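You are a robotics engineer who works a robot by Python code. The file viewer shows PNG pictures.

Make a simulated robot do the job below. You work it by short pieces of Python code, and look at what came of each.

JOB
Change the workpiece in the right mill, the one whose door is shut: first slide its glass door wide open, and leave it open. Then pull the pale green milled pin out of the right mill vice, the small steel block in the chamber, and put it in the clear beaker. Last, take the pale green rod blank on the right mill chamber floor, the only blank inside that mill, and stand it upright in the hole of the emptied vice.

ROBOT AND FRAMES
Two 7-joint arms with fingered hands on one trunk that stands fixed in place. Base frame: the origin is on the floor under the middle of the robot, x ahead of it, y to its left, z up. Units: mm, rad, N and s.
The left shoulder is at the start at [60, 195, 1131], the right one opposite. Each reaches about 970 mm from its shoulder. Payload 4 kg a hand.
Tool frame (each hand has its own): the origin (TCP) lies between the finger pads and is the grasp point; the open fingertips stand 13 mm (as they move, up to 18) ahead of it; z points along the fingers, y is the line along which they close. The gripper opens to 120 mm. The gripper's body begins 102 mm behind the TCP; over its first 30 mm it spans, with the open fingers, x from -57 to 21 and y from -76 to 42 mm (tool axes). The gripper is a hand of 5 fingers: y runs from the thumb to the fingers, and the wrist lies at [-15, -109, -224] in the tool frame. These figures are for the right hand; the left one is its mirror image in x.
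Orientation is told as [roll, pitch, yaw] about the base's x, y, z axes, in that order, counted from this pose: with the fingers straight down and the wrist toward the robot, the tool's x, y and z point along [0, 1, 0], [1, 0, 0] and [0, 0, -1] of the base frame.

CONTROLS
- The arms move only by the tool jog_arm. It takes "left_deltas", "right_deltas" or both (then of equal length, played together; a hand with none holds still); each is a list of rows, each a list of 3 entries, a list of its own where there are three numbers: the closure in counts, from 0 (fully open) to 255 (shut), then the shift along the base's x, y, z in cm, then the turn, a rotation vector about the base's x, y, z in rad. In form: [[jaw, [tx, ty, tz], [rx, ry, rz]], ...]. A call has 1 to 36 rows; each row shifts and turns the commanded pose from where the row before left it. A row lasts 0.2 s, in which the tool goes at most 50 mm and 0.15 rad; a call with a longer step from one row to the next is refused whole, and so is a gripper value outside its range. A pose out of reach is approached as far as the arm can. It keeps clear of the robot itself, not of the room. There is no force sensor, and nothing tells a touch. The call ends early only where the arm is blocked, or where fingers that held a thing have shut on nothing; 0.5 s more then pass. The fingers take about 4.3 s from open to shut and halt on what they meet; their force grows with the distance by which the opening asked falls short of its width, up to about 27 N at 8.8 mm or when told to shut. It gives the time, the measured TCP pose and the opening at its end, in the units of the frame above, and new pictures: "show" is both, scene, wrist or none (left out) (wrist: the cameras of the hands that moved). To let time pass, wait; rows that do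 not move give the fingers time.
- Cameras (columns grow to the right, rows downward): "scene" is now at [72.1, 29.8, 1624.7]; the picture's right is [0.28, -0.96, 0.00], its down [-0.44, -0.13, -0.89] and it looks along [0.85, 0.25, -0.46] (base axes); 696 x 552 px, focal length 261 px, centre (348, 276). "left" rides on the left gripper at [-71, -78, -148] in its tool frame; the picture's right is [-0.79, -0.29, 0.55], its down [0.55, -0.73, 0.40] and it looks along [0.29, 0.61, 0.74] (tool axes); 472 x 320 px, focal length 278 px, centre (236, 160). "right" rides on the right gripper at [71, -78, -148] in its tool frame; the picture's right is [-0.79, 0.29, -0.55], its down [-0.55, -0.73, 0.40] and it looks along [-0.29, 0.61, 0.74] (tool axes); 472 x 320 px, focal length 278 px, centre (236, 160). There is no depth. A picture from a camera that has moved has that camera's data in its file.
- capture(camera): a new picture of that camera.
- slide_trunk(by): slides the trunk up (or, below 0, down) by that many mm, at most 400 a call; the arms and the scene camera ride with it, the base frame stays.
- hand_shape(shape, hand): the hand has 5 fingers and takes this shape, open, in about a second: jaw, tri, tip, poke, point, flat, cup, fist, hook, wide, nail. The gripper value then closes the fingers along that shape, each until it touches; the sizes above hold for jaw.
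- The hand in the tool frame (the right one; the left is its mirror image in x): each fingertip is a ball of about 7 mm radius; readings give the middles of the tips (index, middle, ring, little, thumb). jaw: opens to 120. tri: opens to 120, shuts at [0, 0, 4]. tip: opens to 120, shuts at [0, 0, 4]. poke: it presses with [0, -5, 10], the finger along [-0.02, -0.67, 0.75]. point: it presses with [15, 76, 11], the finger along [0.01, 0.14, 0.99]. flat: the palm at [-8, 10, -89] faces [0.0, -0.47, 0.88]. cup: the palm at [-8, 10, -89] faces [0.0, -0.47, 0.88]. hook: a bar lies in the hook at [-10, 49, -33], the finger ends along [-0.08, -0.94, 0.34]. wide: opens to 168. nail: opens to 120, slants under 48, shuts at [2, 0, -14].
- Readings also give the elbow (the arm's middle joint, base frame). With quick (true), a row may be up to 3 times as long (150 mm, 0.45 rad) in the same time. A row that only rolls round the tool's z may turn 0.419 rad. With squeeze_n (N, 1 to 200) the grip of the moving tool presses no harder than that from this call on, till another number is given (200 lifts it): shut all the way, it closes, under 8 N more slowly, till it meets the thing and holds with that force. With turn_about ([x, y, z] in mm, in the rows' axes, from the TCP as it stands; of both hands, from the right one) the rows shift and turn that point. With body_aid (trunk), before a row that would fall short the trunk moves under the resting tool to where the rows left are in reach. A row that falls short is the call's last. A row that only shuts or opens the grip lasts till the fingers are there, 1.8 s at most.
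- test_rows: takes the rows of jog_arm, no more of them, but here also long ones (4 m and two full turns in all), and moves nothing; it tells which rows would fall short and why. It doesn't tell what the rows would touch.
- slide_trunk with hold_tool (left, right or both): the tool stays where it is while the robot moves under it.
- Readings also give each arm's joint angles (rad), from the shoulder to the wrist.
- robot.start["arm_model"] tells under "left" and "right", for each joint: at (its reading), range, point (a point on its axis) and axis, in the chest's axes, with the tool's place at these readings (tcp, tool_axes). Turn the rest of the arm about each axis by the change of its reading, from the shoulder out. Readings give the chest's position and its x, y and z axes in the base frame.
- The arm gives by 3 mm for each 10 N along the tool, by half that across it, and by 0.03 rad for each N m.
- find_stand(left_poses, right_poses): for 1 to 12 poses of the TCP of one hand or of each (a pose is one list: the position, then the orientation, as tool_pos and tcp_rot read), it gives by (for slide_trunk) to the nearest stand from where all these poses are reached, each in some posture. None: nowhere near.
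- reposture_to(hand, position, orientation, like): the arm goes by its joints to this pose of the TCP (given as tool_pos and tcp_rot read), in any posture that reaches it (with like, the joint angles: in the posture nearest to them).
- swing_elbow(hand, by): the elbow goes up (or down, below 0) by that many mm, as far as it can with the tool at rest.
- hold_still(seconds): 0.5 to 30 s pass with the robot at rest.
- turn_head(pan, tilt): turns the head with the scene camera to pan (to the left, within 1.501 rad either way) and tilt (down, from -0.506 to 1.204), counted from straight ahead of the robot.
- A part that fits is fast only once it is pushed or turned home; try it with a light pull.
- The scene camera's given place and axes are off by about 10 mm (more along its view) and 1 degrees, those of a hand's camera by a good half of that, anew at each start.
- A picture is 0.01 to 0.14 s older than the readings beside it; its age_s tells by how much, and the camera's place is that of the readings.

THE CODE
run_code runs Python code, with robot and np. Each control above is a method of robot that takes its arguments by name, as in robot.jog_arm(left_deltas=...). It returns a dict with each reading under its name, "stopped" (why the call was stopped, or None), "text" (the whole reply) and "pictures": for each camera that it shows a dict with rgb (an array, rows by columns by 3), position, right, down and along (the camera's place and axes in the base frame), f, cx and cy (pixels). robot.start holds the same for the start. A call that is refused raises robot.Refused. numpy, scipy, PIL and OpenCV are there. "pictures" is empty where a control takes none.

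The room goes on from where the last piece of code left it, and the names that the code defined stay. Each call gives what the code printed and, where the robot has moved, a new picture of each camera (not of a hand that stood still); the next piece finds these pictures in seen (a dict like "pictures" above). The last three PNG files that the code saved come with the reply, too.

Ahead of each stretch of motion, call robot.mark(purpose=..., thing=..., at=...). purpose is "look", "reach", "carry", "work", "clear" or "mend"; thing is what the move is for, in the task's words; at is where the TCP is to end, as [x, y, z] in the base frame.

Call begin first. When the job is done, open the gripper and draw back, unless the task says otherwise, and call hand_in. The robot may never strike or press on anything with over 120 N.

Request:
begin()

```text
The code runs in /workdir/runs/start0.
t: 0.0
left_tool_pos: [345.2, 229.2, 1579.0]
left_tcp_rot: [0.0, -0.002, 0.001]
left_finger_gap: 119.6
left_shape: jaw
left_fingertips: [[-6.4, 66.7, 5.1], [10.2, 67.9, 5.5], [27.8, 68.1, 0.2], [42.8, 69.0, -17.6], [-0.6, -66.9, 2.3]]
left_joint angles: [-0.206, 0.014, 0.806, 0.84, -0.822, 2.011, 0.419]
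left_elbow: [84.6, 281.8, 1471.7]
right_tool_pos: [403.7, -94.4, 1579.6]
right_tcp_rot: [0.0, -0.001, 0.0]
right_finger_gap: 119.9
right_shape: jaw
right_fingertips: [[5.9, 66.4, 5.0], [-11.7, 66.6, 5.1], [-28.3, 67.8, -0.1], [-42.8, 68.9, -17.6], [-0.6, -66.8, 2.0]]
right_joint angles: [-1.077, 0.401, -0.093, 0.464, -0.764, 2.011, 0.442]
right_elbow: [145.1, -160.2, 1472.9]
trunk travel left (down, up): [-553.0, 37.0]
chest position: [1.0, 1.2, 1131.0]
chest axes: [[1.0, -0.0002, -0.0008], [0.0002, 1.0, -0.0005], [0.0008, 0.0005, 1.0]]
head pan, tilt: [0.281, 0.475]
at 0 s; pictures: scene, right, left
```

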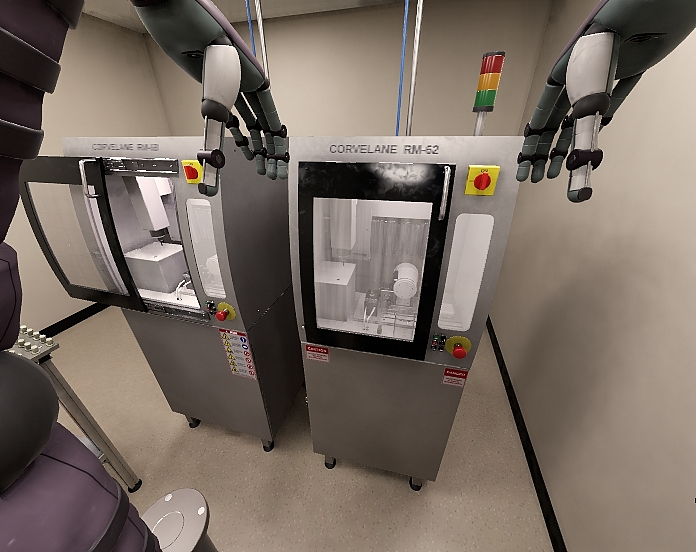

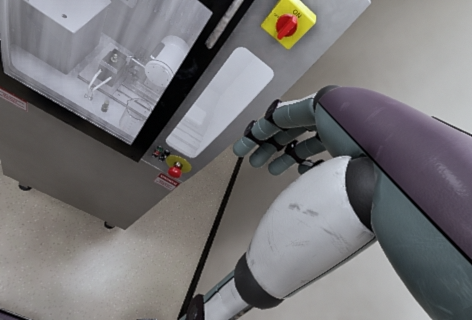

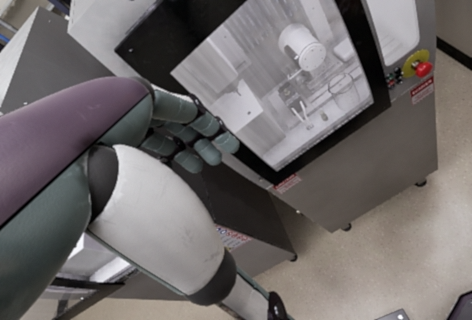

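```python
from PIL import Image
import json
print(robot.start.keys())
print(robot.start['arm_model'])
P0=robot.start['pictures']
for k,v in P0.items():
    print(k,{a:b for a,b in v.items() if a!='rgb'})
def crop(p,box,s,name):
    im=Image.fromarray(np.asarray(p['rgb']).astype(np.uint8)).crop(box)
    im=im.resize((im.width*s,im.height*s),Image.BICUBIC); im.save(name)
crop(P0['scene'],(280,130,530,400),4,'a.png')
crop(P0['left'],(200,0,440,200),4,'b.png')
crop(P0['right'],(0,0,280,200),4,'c.png')
```

```text
dict_keys(['stopped', 'text', 't', 'left_tool_pos', 'left_tcp_rot', 'left_finger_gap', 'left_shape', 'left_fingertips', 'left_joint angles', 'left_elbow', 'right_tool_pos', 'right_tcp_rot', 'right_finger_gap', 'right_shape', 'right_fingertips', 'right_joint angles', 'right_elbow', 'trunk travel left (down, up)', 'chest position', 'chest axes', 'head pan, tilt', 'pictures', 'arm_model'])
{'left': {'at': [-0.20525, 0.01449, 0.80721, 0.8395, -0.82275, 2.00992, 0.4194], 'range': [[-2.25147, 2.25147], [-1.46608, 2.05949], [-2.56563, 2.56563], [0.03491, 2.56563], [-2.86234, 2.86234], [-2.00713, 2.00713], [-3.00197, 3.00197]], 'point': [[59.2, 137.2, -155.7], [59.1, 194.1, 0.4], [60.6, 230.0, 99.8], [83.8, 283.6, 342.4], [116.5, 271.5, 456.4], [234.6, 242.1, 673.8], [276.8, 242.1, 618.0]], 'axis': [[-0.0007, 0.3425, 0.9395], [0.2041, 0.9198, -0.3351], [-0.0135, -0.3396, -0.9405], [0.8482, 0.4942, -0.1906], [-0.4031, 0.3688, -0.8376], [0.3252, 0.9132, 0.2456], [-0.6029, 0.0001, 0.7978]], 'slides': [False, False, False, False, False, False, False], 'tcp': [343.5, 227.1, 450.3], 'tool_axes': [[0.0003, 1.0, 0.0001], [1.0, -0.0003, 0.0014], [0.0014, 0.0001, -1.0]]}, 'right': {'at': [-1.07739, 0.40125, -0.09303, 0.46356, -0.7648, 2.00992, 0.44227], 'range': [[-2.25147, 2.25147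], [-1.46608, 2.05949], [-2.56563, 2.56563], [0.03491, 2.56563], [-2.86234, 2.86234], [-2.00713, 2.00713], [-3.00197, 3.00197]], 'point': [[59.2, -138.1, -155.9], [59.1, -195.2, 0.2], [78.6, -194.4, 104.1], [143.5, -160.7, 342.6], [173.9, -145.4, 457.0], [291.2, -111.1, 674.1], [333.5, -111.1, 618.3]], 'axis': [[0.0007, 0.3433, -0.9392], [-0.8809, 0.4448, 0.1619], [0.1842, 0.007, 0.9829], [-0.8366, 0.5261, 0.153], [0.3955, 0.3865, 0.8332], [-0.3411, 0.9041, -0.2575], [0.6037, 0.0007, -0.7972]], 'slides': [False, False, False, False, False, False, False], 'tcp': [400.3, -95.9, 450.7], 'tool_axes': [[0.0001, 1.0, 0.001], [1.0, -0.0001, 0.0023], [0.0023, 0.001, -1.0]]}}
scene {'position': array([  72.1,   29.8, 1624.7]), 'right': array([ 2.769e-01, -9.609e-01,  2.000e-04]), 'down': array([-0.4405, -0.1272, -0.8887]), 'along': array([ 0.854 ,  0.246 , -0.4585]), 'f': 260.8, 'cx': 348.0, 'cy': 276.0, 'age_s': 0.04}
right {'position': array([ 325.1,  -24.8, 1727.8]), 'right': array([ 0.29  , -0.786 ,  0.5459]), 'down': array([-0.7358, -0.5479, -0.3979]), 'along': array([ 0.612 , -0.2864, -0.7372]), 'f': 277.8, 'cx': 236.0, 'cy': 160.0, 'age_s': 0.041}
left {'position': array([ 269. ,  157.4, 1728.8]), 'right': array([-0.2912, -0.7854, -0.5462]), 'down': array([-0.7348,  0.5492, -0.3979]), 'along': array([ 0.6126,  0.2855, -0.7371]), 'f': 277.8, 'cx': 236.0, 'cy': 160.0, 'age_s': 0.04}
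at 0 s; pictures: a.png, b.png, c.png
```

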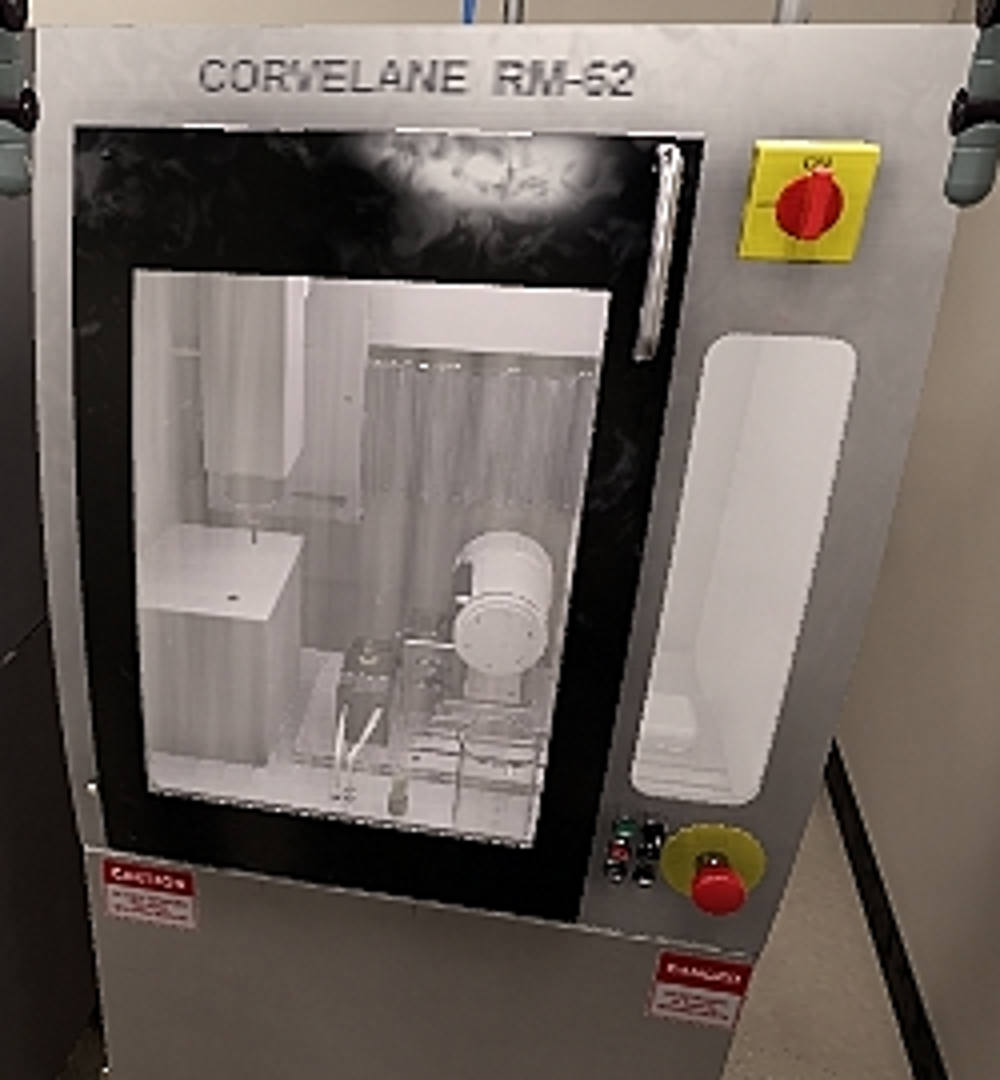

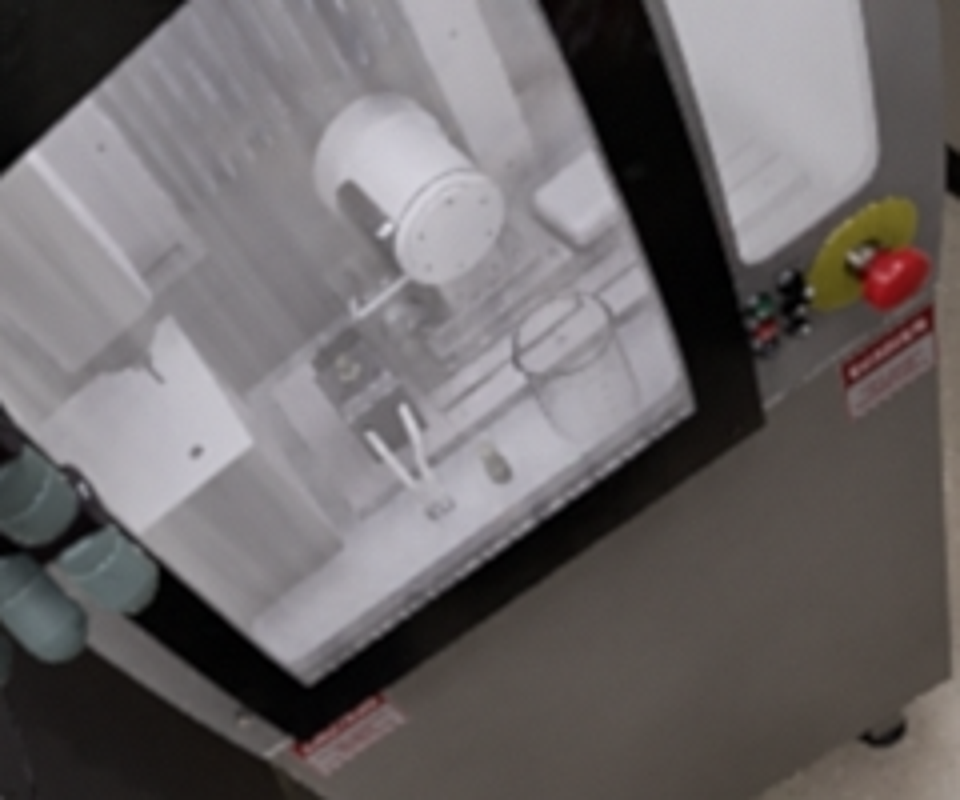

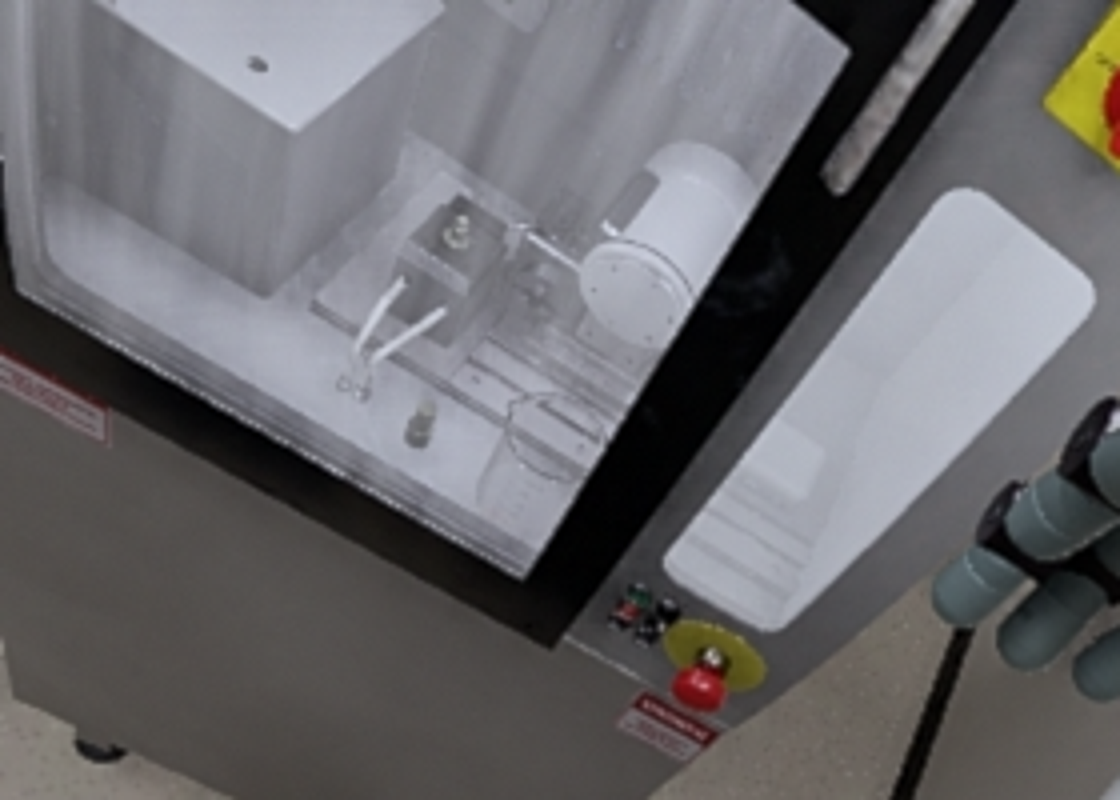

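```python
def ray(p,u,v):
    d=np.array(p['along'])+np.array(p['right'])*(u-p['cx'])/p['f']+np.array(p['down'])*(v-p['cy'])/p['f']
    return np.array(p['position'],float),d/np.linalg.norm(d)
def tri(*obs):
    A=np.zeros((3,3));b=np.zeros(3)
    rs=[ray(*o) for o in obs]
    for o,d in rs:
        M=np.eye(3)-np.outer(d,d);A+=M;b+=M@o
    x=np.linalg.solve(A,b)
    return x.round(1),[round(float(np.linalg.norm(np.cross(x-o,d))),1) for o,d in rs]
def proj(p,X):
    d=np.array(X,float)-p['position']; z=d@p['along']
    return np.array([p['cx']+p['f']*(d@p['right'])/z,p['cy']+p['f']*(d@p['down'])/z])
def hit(p,u,v,ax,val):
    o,d=ray(p,u,v); return (o+d*(val-o[ax])/d[ax]).round(1)
S,L,R=P0['scene'],P0['left'],P0['right']
s=lambda x,y:(S,280+x/4,130+y/4)
l=lambda x,y:(L,200+x/4,y/4)
r=lambda x,y:(R,x/4,y/4)
print('door BR',tri(s(580,922),l(765,425),r(555,650)))
print('win BR',tri(s(533,846),l(694,408),r(525,577)))
print('win BL',tri(s(149,790),l(307,686),r(18,290)))
print('win TR',tri(s(611,292),r(850,50)))
print('estop',tri(s(718,890),l(897,280),r(698,690)))
print('handle bot',tri(s(645,358),r(835,190)))
print('pin top',tri(s(369,648),l(343,362),r(460,215)))
print('blank bot',tri(s(397,808),l(500,475),r(417,438)))
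print('blank top',tri(s(399,775),l(487,445),r(428,405)))
print('beaker rim',tri(s(500,745),l(563,333),r(556,430)))
print('hole',tri(s(233,597),l(196,452),r(258,64)))
print('box corner',tri(s(268,619),l(252,441),r(294,131)))
crop(P0['scene'],(0,130,260,340),4,'a.png')
crop(P0['scene'],(410,150,480,240),10,'b.png')
crop(P0['right'],(180,0,330,100),7,'c.png')
```

```text
door BR (array([ 702. ,  -33.8, 1028.7]), [2.4, 3.9, 3.2])
win BR (array([ 696.1,    7.1, 1098.8]), [3.1, 3.1, 3.9])
win BL (array([ 682.7,  303.5, 1093.8]), [5.5, 2.6, 6.2])
win TR (array([ 723.7,    7.6, 1495.7]), [3.6, 3.6])
estop (array([ 699.9, -122.4, 1087.7]), [1.9, 2.5, 2.6])
handle bot (array([ 692.2,  -15.6, 1466.6]), [4.0, 4.0])
pin top (array([ 861. ,  164.1, 1148.9]), [3.6, 3.7, 3.8])
blank bot (array([ 773.6,  117.8, 1047. ]), [4.5, 2.4, 5.4])
blank top (array([ 773.8,  117.1, 1083.7]), [4.7, 1.7, 3.9])
beaker rim (array([ 782.1,   41. , 1125.4]), [2.5, 2.0, 2.0])
hole (array([ 819. ,  274.7, 1202.5]), [6.2, 2.0, 6.5])
box corner (array([ 798.5,  238.3, 1198.5]), [5.1, 1.4, 5.6])
at 0 s; pictures: a.png, b.png, c.png
```

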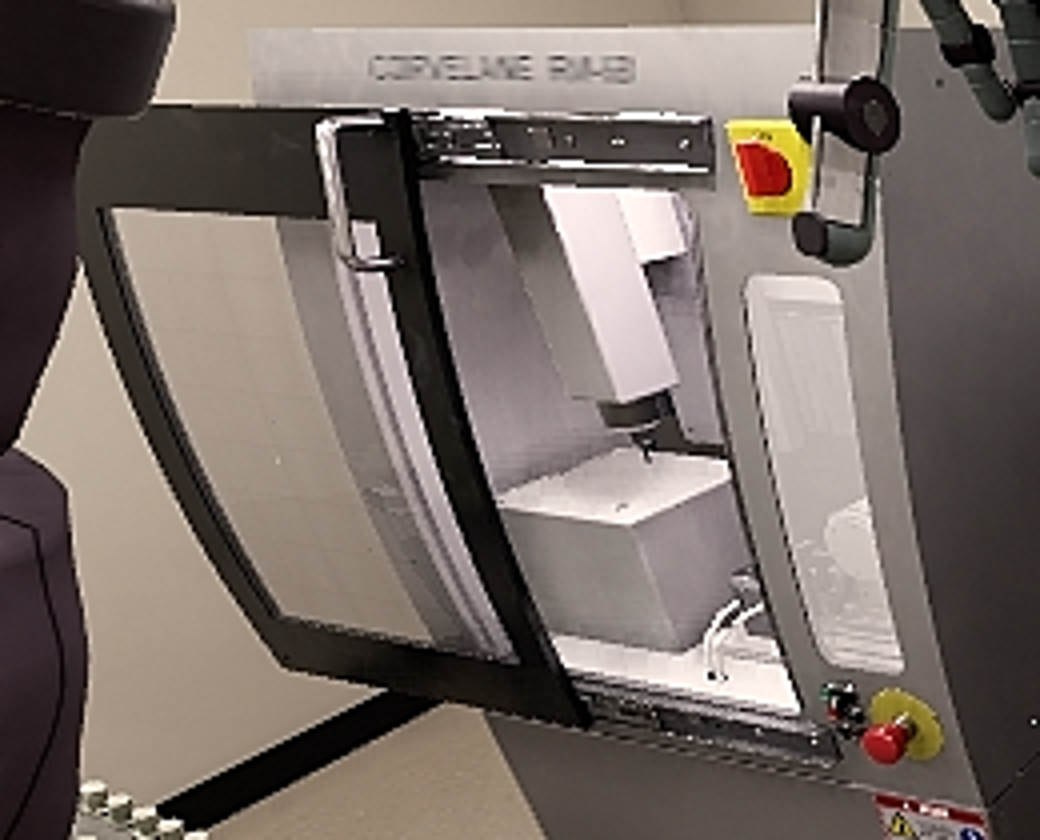

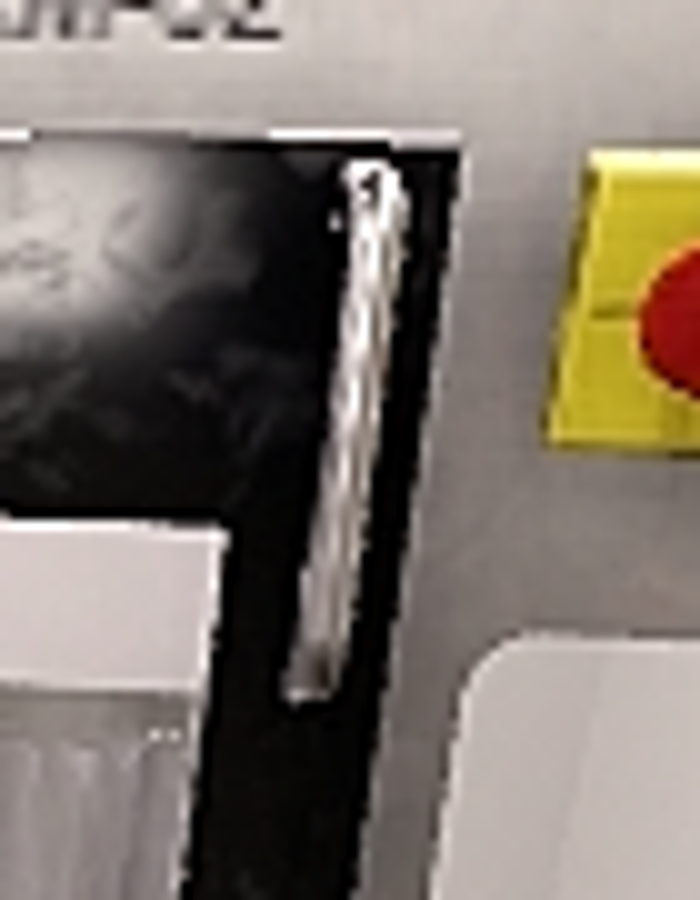

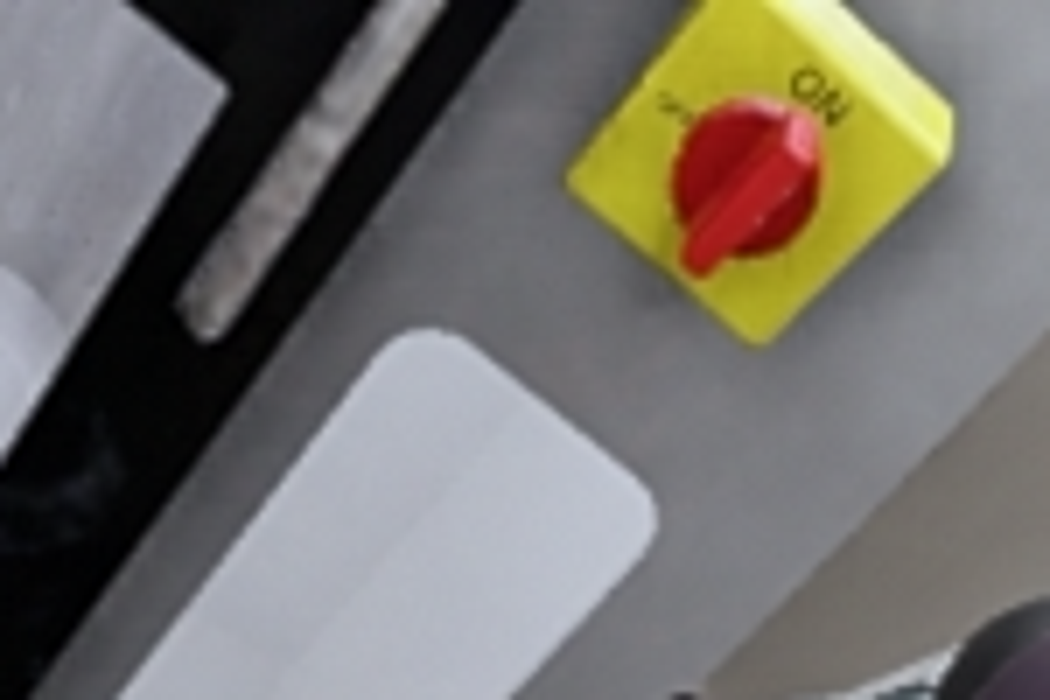

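```python
from scipy.spatial.transform import Rotation as Ro, Slerp
from PIL import ImageDraw
R0=np.array([[0,1,0],[1,0,0],[0,0,-1]],float).T
def Rof(rpy): return Ro.from_euler('xyz',rpy).as_matrix()@R0
def rpyof(Rm): return Ro.from_matrix(Rm@R0.T).as_euler('xyz')
def tips(st,h):
    return np.array(st[h+'_tool_pos'])+np.array(st[h+'_fingertips'])@Rof(st[h+'_tcp_rot']).T
def view(p,box,s,name,pts=(),rad=None,grid=0,gain=None,uv=()):
    a=np.asarray(p['rgb']).astype(float)[box[1]:box[3],box[0]:box[2]]
    if gain=='auto':
        lo,hi=np.percentile(a,[0.5,99.8]);a=(a-lo)/(hi-lo)*255
    elif gain: a=255*(a/255)**gain
    im=Image.fromarray(a.clip(0,255).astype(np.uint8))
    im=im.resize((im.width*s,im.height*s),Image.BICUBIC);d=ImageDraw.Draw(im)
    if grid:
        for u in range((box[0]//grid+1)*grid,box[2],grid):
            x=(u-box[0])*s;d.line([x,0,x,8],fill=(255,255,0));d.text((x+2,8),str(u),fill=(255,255,0))
        for v in range((box[1]//grid+1)*grid,box[3],grid):
            y=(v-box[1])*s;d.line([0,y,8,y],fill=(255,255,0));d.text((10,y-5),str(v),fill=(255,255,0))
    for X in pts:
        u,v=proj(p,X);x=(u-box[0])*s;y=(v-box[1])*s
        rr=1.5 if rad is None else rad*p['f']/((np.array(X)-p['position'])@p['along'])*s
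        d.ellipse([x-rr,y-rr,x+rr,y+rr],outline=(255,0,0))
    for u,v in uv:
        x=(u-box[0])*s;y=(v-box[1])*s;d.ellipse([x-1.5,y-1.5,x+1.5,y+1.5],outline=(0,255,0))
    im.save(name)
st0=robot.start
view(S,(180,110,310,210),8,'a.png',tips(st0,'left'),7)
view(S,(500,120,620,215),8,'b.png',tips(st0,'right'),7)
view(L,(130,80,270,200),8,'c.png',tips(st0,'left'),7)
for nm,a,b,z in [('doorbot',s(107,848),s(580,922),1028),('winbot',s(149,790),s(533,846),1097),('winbotL',l(307,686),l(694,408),1097),('winbotR',r(18,290),r(525,577),1097)]:
    print(nm,hit(*a,2,z),hit(*b,2,z))
print('feet',hit(S,331,467,2,0),hit(S,416,489,2,0),hit(S,268,450,2,0),hit(S,195,427,2,0))
print('handle top',hit(S,447.5,167,0,700),hit(S,441.5,218,0,685))
print('door top',hit(*s(75,127),0,745),hit(*s(703,137),0,745))
def Rside(yaw,pitch=0):
    z=np.array([1,0,0.]);y=np.array([0,1,0.]);x=np.cross(y,z)
    return Ro.from_euler('y',pitch).as_matrix()@Ro.from_euler('z',yaw).as_matrix()@np.array([x,y,z]).T
def rows_to(p0,Ra,p1,Rb,j0,j1,n=None,vmax=35,wmax=0.13,via=None,ease=True):
    p0=np.array(p0,float);p1=np.array(p1,float)
    rv=Ro.from_matrix(Rb@Ra.T).as_rotvec()
    def pos(t):
        c=[p0]+([np.array(v,float) for v in via] if via else [])+[p1]
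        while len(c)>1: c=[a*(1-t)+b*t for a,b in zip(c[:-1],c[1:])]
        return c[0]
    for k in range(n or 1,37):
        w=np.ones(k)
        if ease and k>=4: w[0]=w[-1]=0.45
        if ease and k>=8: w[0]=w[-1]=0.35;w[1]=w[-2]=0.75
        ts=np.r_[0,np.cumsum(w)/w.sum()]
        ps=np.array([pos(t) for t in ts])
        if np.linalg.norm(np.diff(ps,axis=0),axis=1).max()<=vmax and np.diff(ts).max()*np.linalg.norm(rv)<=wmax: break
    return [[int(round(j0+(j1-j0)*(i+1)/k)),((ps[i+1]-ps[i])/10).tolist(),(rv*(ts[i+1]-ts[i])).tolist()] for i in range(k)]
Rd=Rside(np.radians(-25))
rows=rows_to(st0['left_tool_pos'],Rof(st0['left_tcp_rot']),[585,35,1520],Rd,0,130,via=[[520,200,1540]])
print(len(rows))
print(robot.test_rows(left_deltas=rows+[[130,[10.5,-5,1],[0,0,0]],[130,[0,34,0],[0,0,0]]])['text'])
```

```text
doorbot [ 682.2  349.2 1028. ] [ 706.1  -33.3 1028. ]
winbot [ 683.3  307.9 1097. ] [ 701.2    9.4 1097. ]
winbotL [ 677.8  303.7 1097. ] [ 694.1    8.5 1097. ]
winbotR [ 681.1  295.2 1097. ] [ 698.1    3.3 1097. ]
feet [823.9 345.4   0. ] [ 849.2 -119.     0. ] [806.3 734.2   0. ] [ 800.9 1258.7    0. ]
handle top [ 700.    -7.2 1576.9] [ 685.   -11.1 1472.7]
door top [ 745.   356.7 1577.9] [ 745.   -26.3 1579.6]
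17
left hand would fall short: row 15, 16, 17, 18, 19 (row 15: the arm would meet the robot's body; short by 18.0 mm and 0.105 rad; another posture of the arm reaches the last pose; with body_aid the robot looks for a place from which the rows are in reach)
left fingertips at the last pose, as now bent (base frame): [[722.0, 382.0, 1537.0], [722.0, 382.0, 1520.0], [718.0, 385.0, 1503.0], [702.0, 394.0, 1488.0], [663.0, 262.0, 1531.0]]
at 0 s; pictures: scene, a.png, b.png, c.png
```

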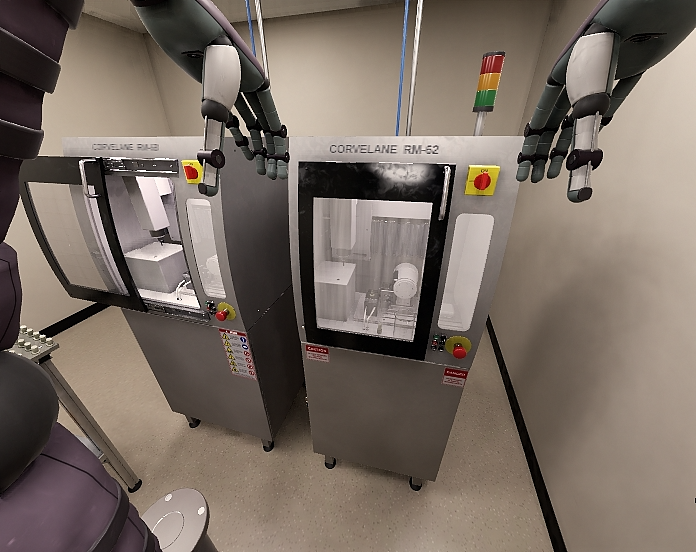

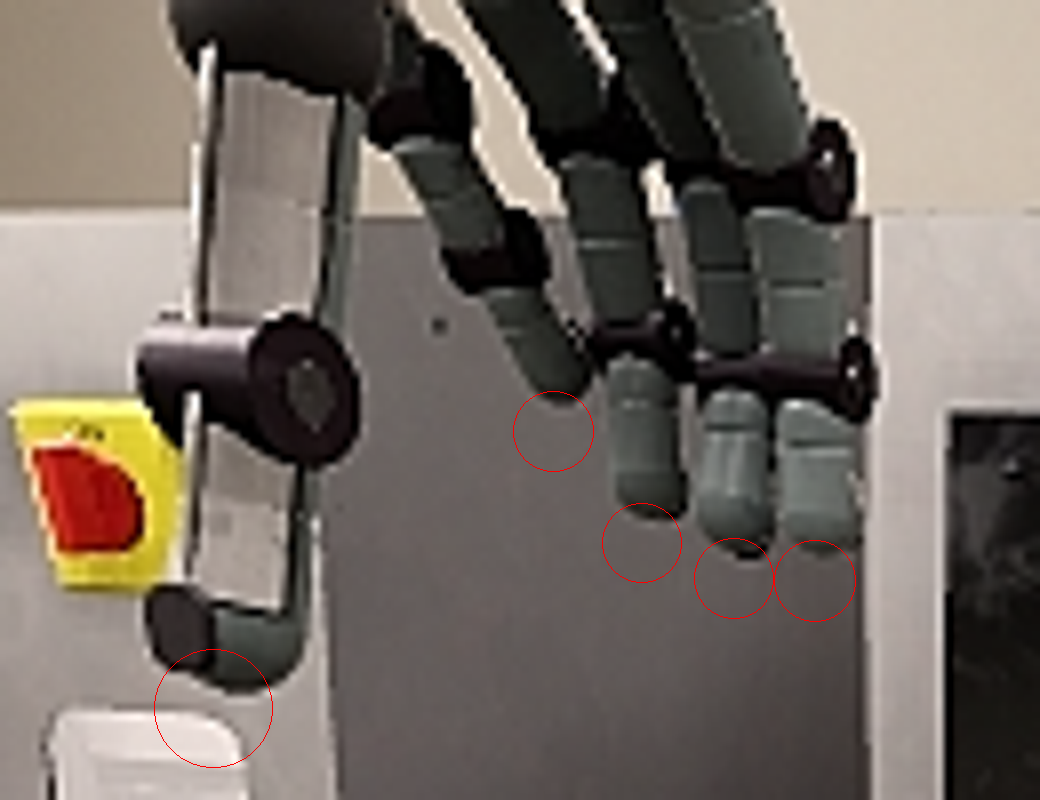

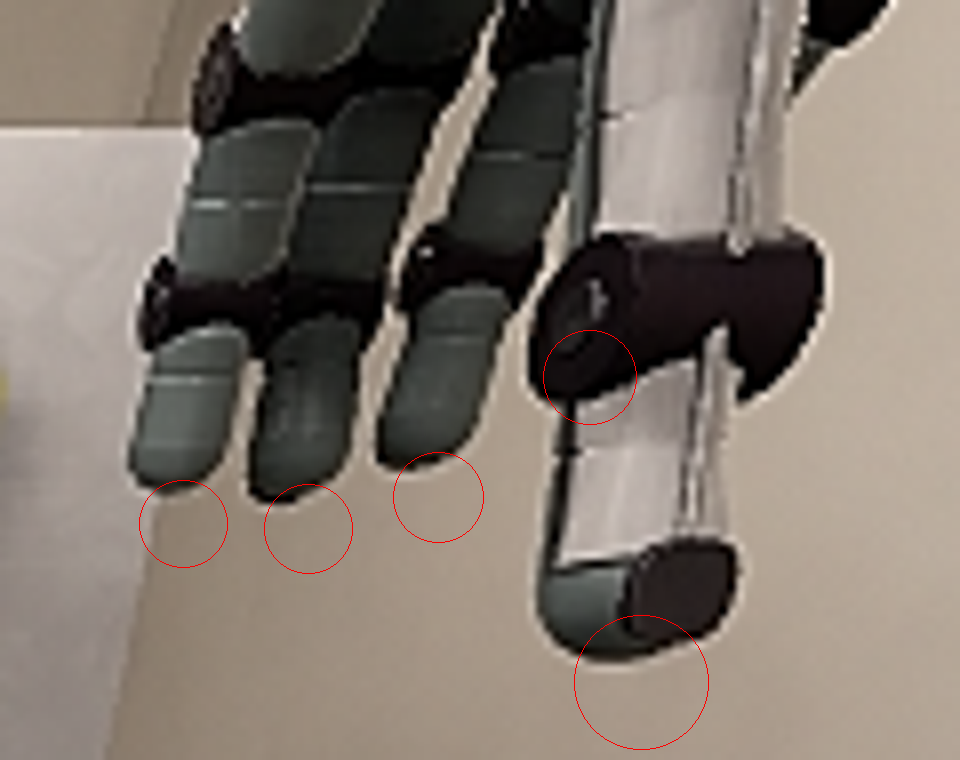

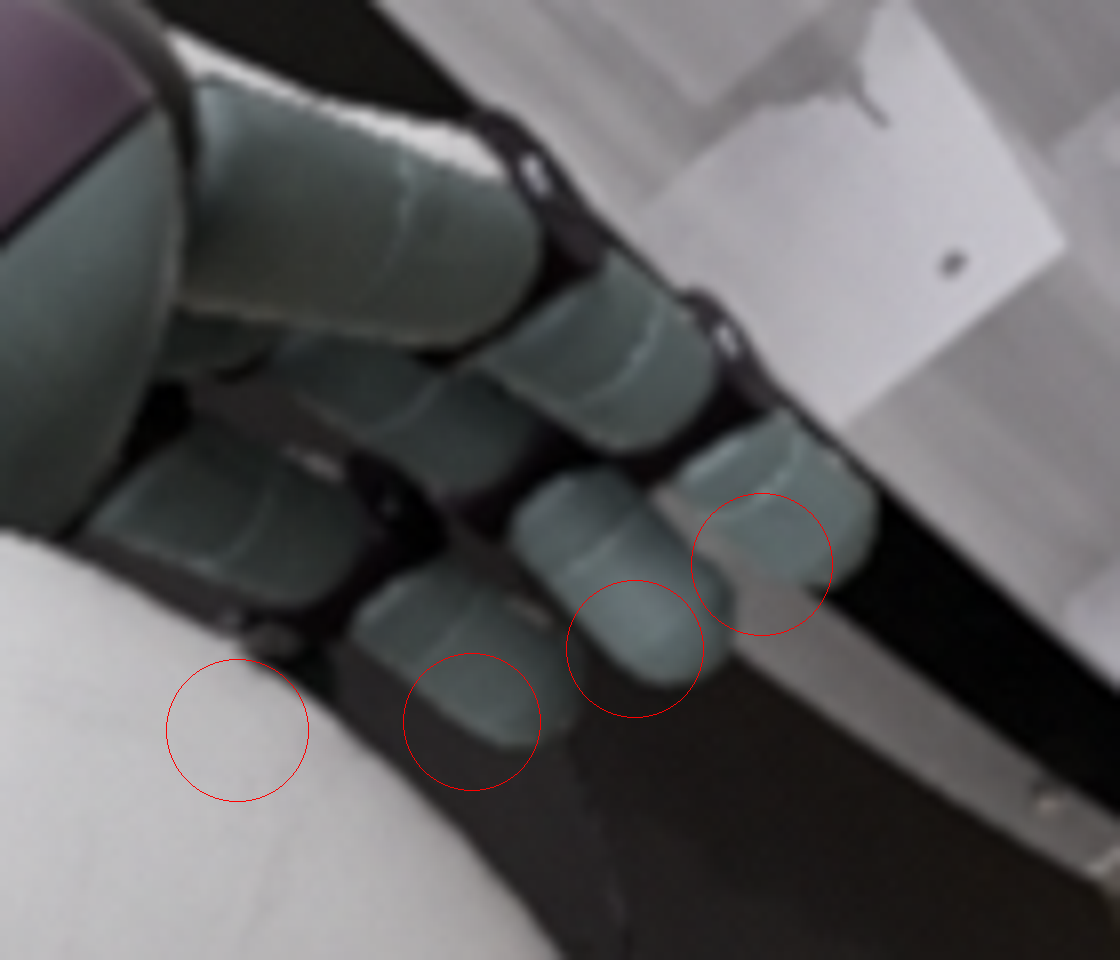

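```python
AM=robot.start['arm_model']
def fk(h,q,chest=np.array([1,1.2,1131.])):
    m=AM[h];Rm=np.eye(3);t=np.zeros(3);pts=[]
    for i in range(7):
        p=np.array(m['point'][i]);a=np.array(m['axis'][i]);a=a/np.linalg.norm(a)
        pts.append(Rm@p+t+chest)
        Ri=Ro.from_rotvec(a*(q[i]-m['at'][i])).as_matrix()
        t=Rm@(p-Ri@p)+t;Rm=Rm@Ri
    return Rm@np.array(m['tcp'])+t+chest,Rm@np.array(m['tool_axes']).T,np.array(pts)
RL=Rof(st0['left_tcp_rot']);RR=Rof(st0['right_tcp_rot'])
for yaw in (-25,-35):
  for pit in (0,15,-15):
    Rd=Rside(np.radians(yaw),np.radians(pit))
    rows=rows_to(st0['left_tool_pos'],RL,[585,35,1520],Rd,0,130,via=[[520,200,1540]])
    ext=[[130,[10.5,-5,1],[0,0,0]],[130,[-2,34,0],[0,0,0]]]
    print(yaw,pit,robot.test_rows(left_deltas=rows+ext)['text'].split('\n')[0])
    rr=rows_to(st0['right_tool_pos'],RR,[420,-300,1450],RR,0,0,n=len(rows))
    print('   with right away:',[x for x in robot.test_rows(left_deltas=rows+ext,right_deltas=rr+[[0,[0,0,0],[0,0,0]]]*2)['text'].split('\n') if 'fingertips' not in x])
def RsideR(yaw,pitch=0):
    z=np.array([1,0,0.]);y=np.array([0,-1,0.]);x=np.cross(y,z)
    return Ro.from_euler('y',pitch).as_matrix()@Ro.from_euler('z',yaw).as_matrix()@np.array([x,y,z]).T
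for yaw in (15,30):
    rr=rows_to(st0['right_tool_pos'],RR,[590,-60,1520],RsideR(np.radians(yaw)),0,130)
    ll=rows_to(st0['left_tool_pos'],RL,[480,300,1200],RL,0,0,n=len(rr))
    ext=[[130,[10,4.5,0],[0,0,0]],[130,[-2,34,0],[0,0,0]]]
    print('R',yaw,[x for x in robot.test_rows(right_deltas=rr+ext,left_deltas=ll+[[0,[0,0,0],[0,0,0]]]*2)['text'].split('\n') if 'fingertips' not in x])
for th in (0,5,10,20):
    print(th,robot.find_stand(left_poses=[[861,164,1145,0,-np.radians(th),0],[861,164,1200,0,-np.radians(th),0],[774,117,1080,0,-np.radians(th),0],[782,41,1150,0,-np.radians(th),0]])['text'])
```

```text
-25 0 left hand would fall short: row 15, 16, 17, 18, 19 (row 15: the arm would meet the robot's body; short by 18.0 mm and 0.105 rad; another posture of the arm reaches the last pose; with body_aid the robot looks for a place from which the rows are in reach)
   with right away: ["left hand would fall short: row 15, 16, 17, 18, 19 (row 15: the arm would meet the robot's body; short by 18.0 mm and 0.105 rad; another posture of the arm reaches the last pose; with body_aid the robot looks for a place from which the rows are in reach)"]
-25 15 every row is in reach
   with right away: ['every row is in reach']
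-25 -15 left hand would fall short: row 14, 15, 16, 17, 18, 19, 20 (row 14: the arm would meet the robot's body; short by 10.0 mm and 0.07 rad; another posture of the arm reaches the last pose; with body_aid the robot looks for a place from which the rows are in reach)
   with right away: ["left hand would fall short: row 14, 15, 16, 17, 18, 19, 20 (row 14: the arm would meet the robot's body; short by 10.0 mm and 0.07 rad; another posture of the arm reaches the last pose; with body_aid the robot looks for a place from which the rows are in reach)"]
-35 0 left hand would fall short: row 15, 16, 17, 18 (row 15: the arm would meet the robot's body; short by 17.0 mm and 0.087 rad; another posture of the arm reaches the last pose; with body_aid the robot looks for a place from which the rows are in reach)
   with right away: ["left hand would fall short: row 15, 16, 17, 18 (row 15: the arm would meet the robot's body; short by 17.0 mm and 0.087 rad; another posture of the arm reaches the last pose; with body_aid the robot looks for a place from which the rows are in reach)"]
-35 15 every row is in reach
   with right away: ['every row is in reach']
-35 -15 every row is in reach
   with right away: ['every row is in reach']
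R 15 ['right hand would fall short: row 15, 16, 17, 18, 19 (row 15: joint 7 at its end (1 is at the shoulder); short by 9.0 mm and 0.087 rad; no clear posture reaches the last pose from here; with body_aid the robot looks for a place from which the rows are in reach)']
R 30 ['right hand would fall short: row 16, 17, 18 (row 16: joint 1, 7 at its end (1 is at the shoulder); short by 5.0 mm and 0.052 rad; another posture of the arm reaches the last pose; with body_aid the robot looks for a place from which the rows are in reach)']
0 by: None
5 by: None
10 by: None
20 by: 0.0
at 0 s; pictures: scene
```

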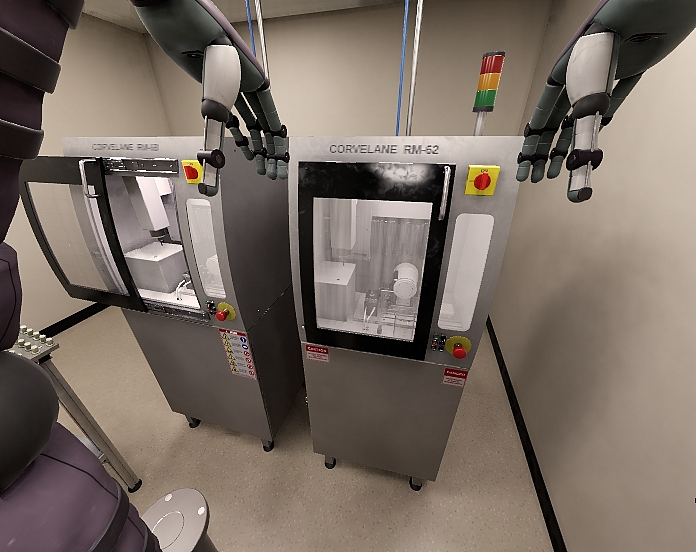

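```python
Rd=Rside(np.radians(-28),np.radians(15))
p1=np.array([585,60,1548.])
rows=rows_to(st0['left_tool_pos'],RL,p1,Rd,0,130,via=[[520,200,1560]])
ext=[[130,[10.5,-7.5,-2],[0,0,0]],[130,[-2,34,0],[0,0,0]]]
tt=robot.test_rows(left_deltas=rows+ext)['text'];print(tt)
log=[]
if tt.startswith('every'):
    robot.mark(purpose='reach',thing='glass door handle of the right mill',at=[690,-15,1525])
    o=robot.jog_arm(left_deltas=rows,show='both');log.append(o);print(o['text'])
    cp,cR=p1.copy(),Rd.copy()
```

```text
every row is in reach
left fingertips at the last pose, as now bent (base frame): [[706.0, 380.0, 1526.0], [702.0, 380.0, 1509.0], [693.0, 383.0, 1494.0], [675.0, 393.0, 1483.0], [641.0, 263.0, 1537.0]]
t: 4.0
left_tool_pos: [585.4, 59.4, 1548.7]
left_tcp_rot: [-1.339, 0.121, 1.095]
left_finger_gap: 59.6
left_shape: jaw
left_fingertips: [[-6.3, 35.5, 4.2], [10.7, 36.1, 4.5], [27.0, 36.9, 0.2], [41.4, 40.2, -14.4], [-0.3, -37.3, 4.0]]
left_joint angles: [0.18, -0.037, 0.958, 1.756, -1.426, 0.995, 2.824]
left_elbow: [72.2, 290.5, 1472.7]
right_tool_pos: [402.7, -95.5, 1580.1]
right_tcp_rot: [0.0, -0.001, 0.0]
right_finger_gap: 119.9
right_shape: jaw
right_fingertips: [[5.9, 66.4, 5.0], [-11.7, 66.6, 5.1], [-28.3, 67.8, -0.1], [-42.8, 68.9, -17.6], [-0.6, -66.8, 2.0]]
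right_joint angles: [-1.079, 0.401, -0.094, 0.464, -0.764, 2.011, 0.442]
right_elbow: [143.6, -159.2, 1473.3]
left joints allow a turn about the tool's z of: [0.873, -0.524]
trunk travel left (down, up): [-553.0, 37.0]
chest position: [1.1, 1.0, 1131.0]
chest axes: [[1.0, 0.0, -0.0009], [0.0, 1.0, -0.0002], [0.0009, 0.0002, 1.0]]
head pan, tilt: [0.281, 0.475]
at 4 s; pictures: scene, left
```

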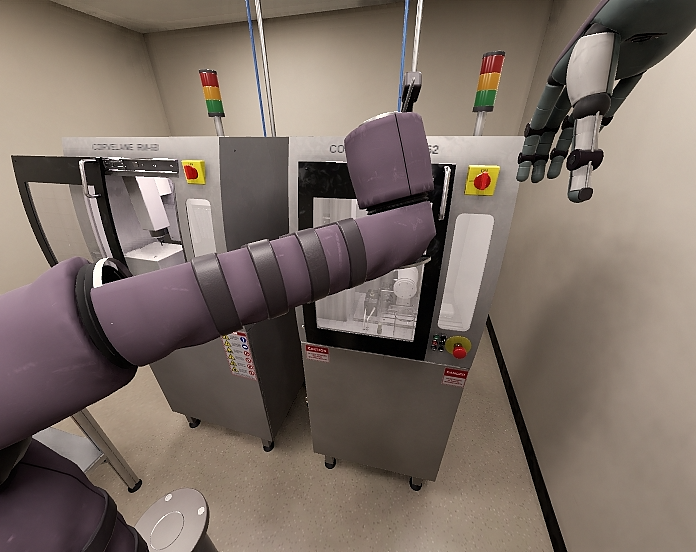

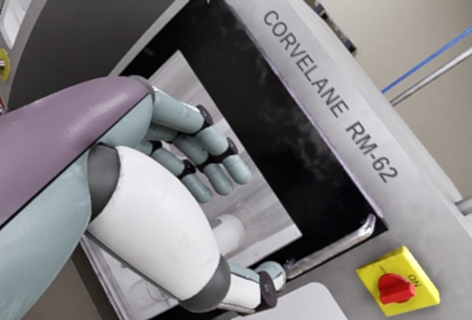

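```python
L1=o['pictures']['left'];S1=o['pictures']['scene']
view(L1,(270,190,450,320),6,'a.png',grid=10,gain=0.7)
view(S1,(420,150,510,230),11,'b.png',grid=10,gain=0.7)
view(L1,(150,0,290,90),6,'c.png',grid=10,gain=0.7)
print(L1['position'],S1['position'])
```

```text
[ 442.4   59.2 1660.2] [  72.2   29.4 1624.7]
at 4 s; pictures: a.png, b.png, c.png
```

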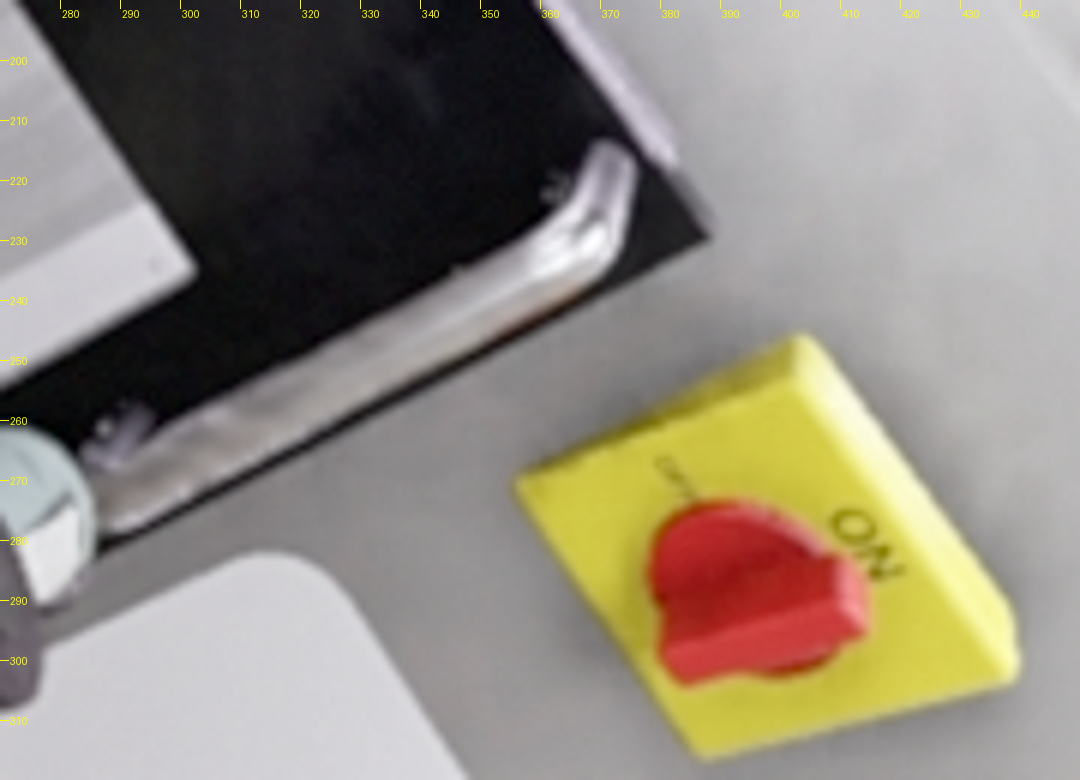

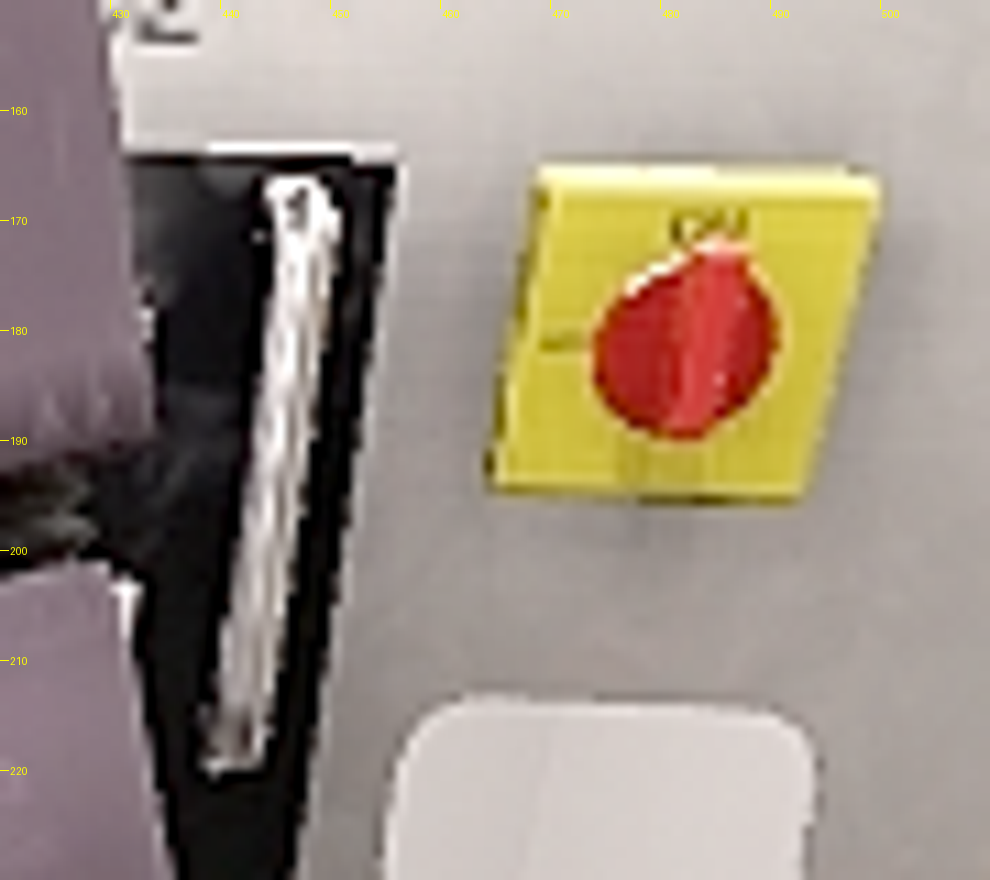

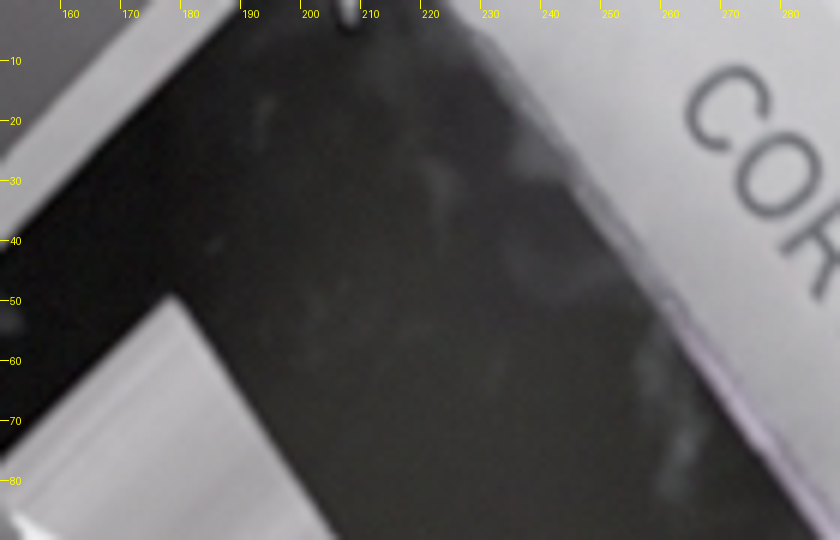

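```python
from scipy.optimize import least_squares
for p,c in((S,'scene'),(S1,'scene'),(L,'left'),(L1,'left'),(R,'right')): p['cam']=c
CAMS=['scene','left','right']
cal={c:np.zeros(6) for c in CAMS}
def cor(p,e=None):
    e=cal[p['cam']] if e is None else e
    M=np.array([p['right'],p['down'],p['along']]).T
    M2=M@Ro.from_rotvec(e[:3]).as_matrix()
    q=dict(p);q['position']=p['position']+M@e[3:];q['right'],q['down'],q['along']=M2.T
    return q
feat={
'doorBR':[s(580,922),l(765,425),r(555,650)],
'winBR':[s(533,846),l(694,408),r(525,577)],
'winBL':[s(149,790),l(307,686),r(18,290)],
'winTR':[(S,432.8,202.7),(R,180+230/7,93/7),(L1,303,235.3)],
'winTL':[s(133,268),(L1,178.6,48.7),(L,170,73)],
'estop':[s(718,890),l(897,280),r(698,690)],
'hole':[s(233,597),l(196,452),r(258,64)],
'boxc':[s(268,619),l(252,441),r(294,131)],
'pin':[s(369,648),l(343,362),r(460,215)],
'blankb':[s(397,808),l(500,475),r(417,438)],
'blankt':[s(399,775),l(487,445),r(428,405)],
'beaker':[s(500,745),l(563,333),r(556,430)],
'swBL':[(S1,465,194.2),(R,180+566/7,181/7),(L1,355.5,270.7)],
'swBR':[(S1,493,195),(R,180+760/7,347/7),(L1,387,316.7)],
'swTR':[(S1,499.6,168),(R,180+950/7,160/7),(L1,439.7,303)],
'doorTR':[(S1,456.2,164.8),(L1,388.7,229.5)],
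'hTopRoot':[(S1,446.7,168),(L1,372,216.5)],
'hTop':[(S1,448,170),(L1,366,231)],
'hBot':[(S1,441.5,216.5),(L1,287,273.5),(R,180+215/7,305/7)],
}
tl=tips(st0,'left');tr=tips(st0,'right')
known=[(tl[0],(S,180+818/8,110+512/8),2),(tl[1],(S,180+737/8,110+517/8),2),(tl[4],(S,180+235/8,110+632/8),3),
(tr[0],(S,500+178/8,120+448/8),2),(tr[1],(S,500+298/8,120+458/8),2),(tr[4],(S,500+620/8,120+595/8),3),
(tl[0],(L,130+800/8,80+520/8),3),(tl[1],(L,130+660/8,80+615/8),3)]
def bundle(feat,known,sig=0.6,show=True):
    names=list(feat);X0=np.array([tri(*[(cor(p),u,v) for p,u,v in feat[n]])[0] for n in names])
    pr={'scene':[.012]*3+[7,7,12],'left':[.007]*3+[4,4,7],'right':[.007]*3+[4,4,7]}
    def res(x):
        e={c:x[6*i:6*i+6] for i,c in enumerate(CAMS)};X=x[18:].reshape(-1,3);out=[];cc={}
        def g(p):
            if id(p) not in cc: cc[id(p)]=cor(p,e[p['cam']])
            return cc[id(p)]
        for n,P in zip(names,X):
            for p,u,v in feat[n]: out+=list((proj(g(p),P)-[u,v])/sig)
        for P,(p,u,v),sg in known: out+=list((proj(g(p),P)-[u,v])/sg)
        for c in CAMS: out+=list(e[c]/pr[c])
        return np.array(out)
    x0=np.r_[np.concatenate([cal[c] for c in CAMS]),X0.ravel()]
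    sol=least_squares(res,x0,loss='soft_l1',x_scale='jac')
    for i,c in enumerate(CAMS): cal[c]=sol.x[6*i:6*i+6]
    sd=np.sqrt(np.diag(np.linalg.inv(sol.jac.T@sol.jac)))
    X=dict(zip(names,sol.x[18:].reshape(-1,3)))
    if show:
        for i,c in enumerate(CAMS): print(c,cal[c][:3].round(4),cal[c][3:].round(1),'sd',sd[6*i:6*i+3].round(4),sd[6*i+3:6*i+6].round(1))
        for i,n in enumerate(names): print(n,X[n].round(1),'sd',sd[18+3*i:21+3*i].round(1),[round(float(np.linalg.norm(proj(cor(p),X[n])-[u,v])),1) for p,u,v in feat[n]])
        print('known',[(proj(cor(p),P)-[u,v]).round(1).tolist() for P,(p,u,v),sg in known])
    return X
np.set_printoptions(suppress=True,linewidth=150)
X=bundle(feat,known)
```

```text
scene [-0.0101  0.0074  0.0047] [-3.2  8.  -2.5] sd [0.0067 0.0042 0.0046] [2.6 2.6 2. ]
left [ 0.0031 -0.0074 -0.0014] [-2.4  3.   0.5] sd [0.0035 0.0048 0.0044] [2.2 2.  3.3]
right [-0.0007  0.0071  0.004 ] [ 2.4 -1.5 -6. ] sd [0.0046 0.0056 0.0044] [3.2 2.9 3.8]
doorBR [743.3 -42.1 965.9] sd [12.4  3.6 18. ] [0.8, 0.5, 0.1]
winBR [ 734.9    2.4 1045.1] sd [11.1  2.6 14.7] [0.2, 0.2, 0.1]
winBL [ 719.5  323.3 1042.3] sd [11.   6.  15.6] [0.5, 0.5, 0.3]
winTR [ 776.1    4.  1472.7] sd [8.5 1.5 4.6] [0.1, 0.8, 0.7]
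winTL [ 762.6  325.5 1471.7] sd [6.1 3.6 4.5] [0.6, 0.2, 0.1]
estop [ 740.6 -139.3 1030.4] sd [12.1  4.9 16. ] [0.1, 0.1, 0.1]
hole [ 871.3  293.3 1156.6] sd [13.6  5.2 12.7] [0.2, 0.2, 0.2]
boxc [ 846.6  253.3 1154.1] sd [12.8  4.4 12.4] [0.1, 0.3, 0.2]
pin [ 916.7  172.6 1097.6] sd [16.2  3.8 15.3] [0.5, 0.5, 2.0]
blankb [822.6 122.6 985.4] sd [14.1  3.  17.7] [0.2, 0.3, 0.4]
blankt [ 820.4  121.7 1028.5] sd [13.7  3.  16.5] [0.6, 0.6, 0.3]
beaker [ 825.4   38.9 1078.1] sd [14.5  2.5 17. ] [1.3, 0.6, 1.2]
swBL [ 818.3  -73.7 1489.6] sd [9.4 2.5 4.5] [0.2, 0.1, 0.1]
swBR [ 820.1 -140.3 1490.5] sd [9.1 3.5 4.3] [0.2, 0.0, 0.1]
swTR [ 824.  -141.8 1554.9] sd [9.4 3.6 3.5] [0.6, 0.1, 0.2]
doorTR [ 806.2  -38.7 1560.4] sd [11.6  2.6  3.7] [0.0, 0.0]
hTopRoot [ 808.7  -17.8 1552.3] sd [11.9  2.3  3.9] [0.2, 0.1]
hTop [ 756.8  -18.  1552.7] sd [9.5 2.  3.5] [0.1, 0.1]
hBot [ 735.9  -20.6 1449.4] sd [7.1 1.7 4.6] [0.5, 0.4, 0.6]
known [[-0.3, 0.6], [-0.4, -0.2], [-1.3, -0.6], [-0.7, 0.6], [-0.3, -0.1], [0.7, -1.2], [0.3, 2.6], [1.8, 1.4]]
at 4 s; pictures: none, as the robot has not moved
```

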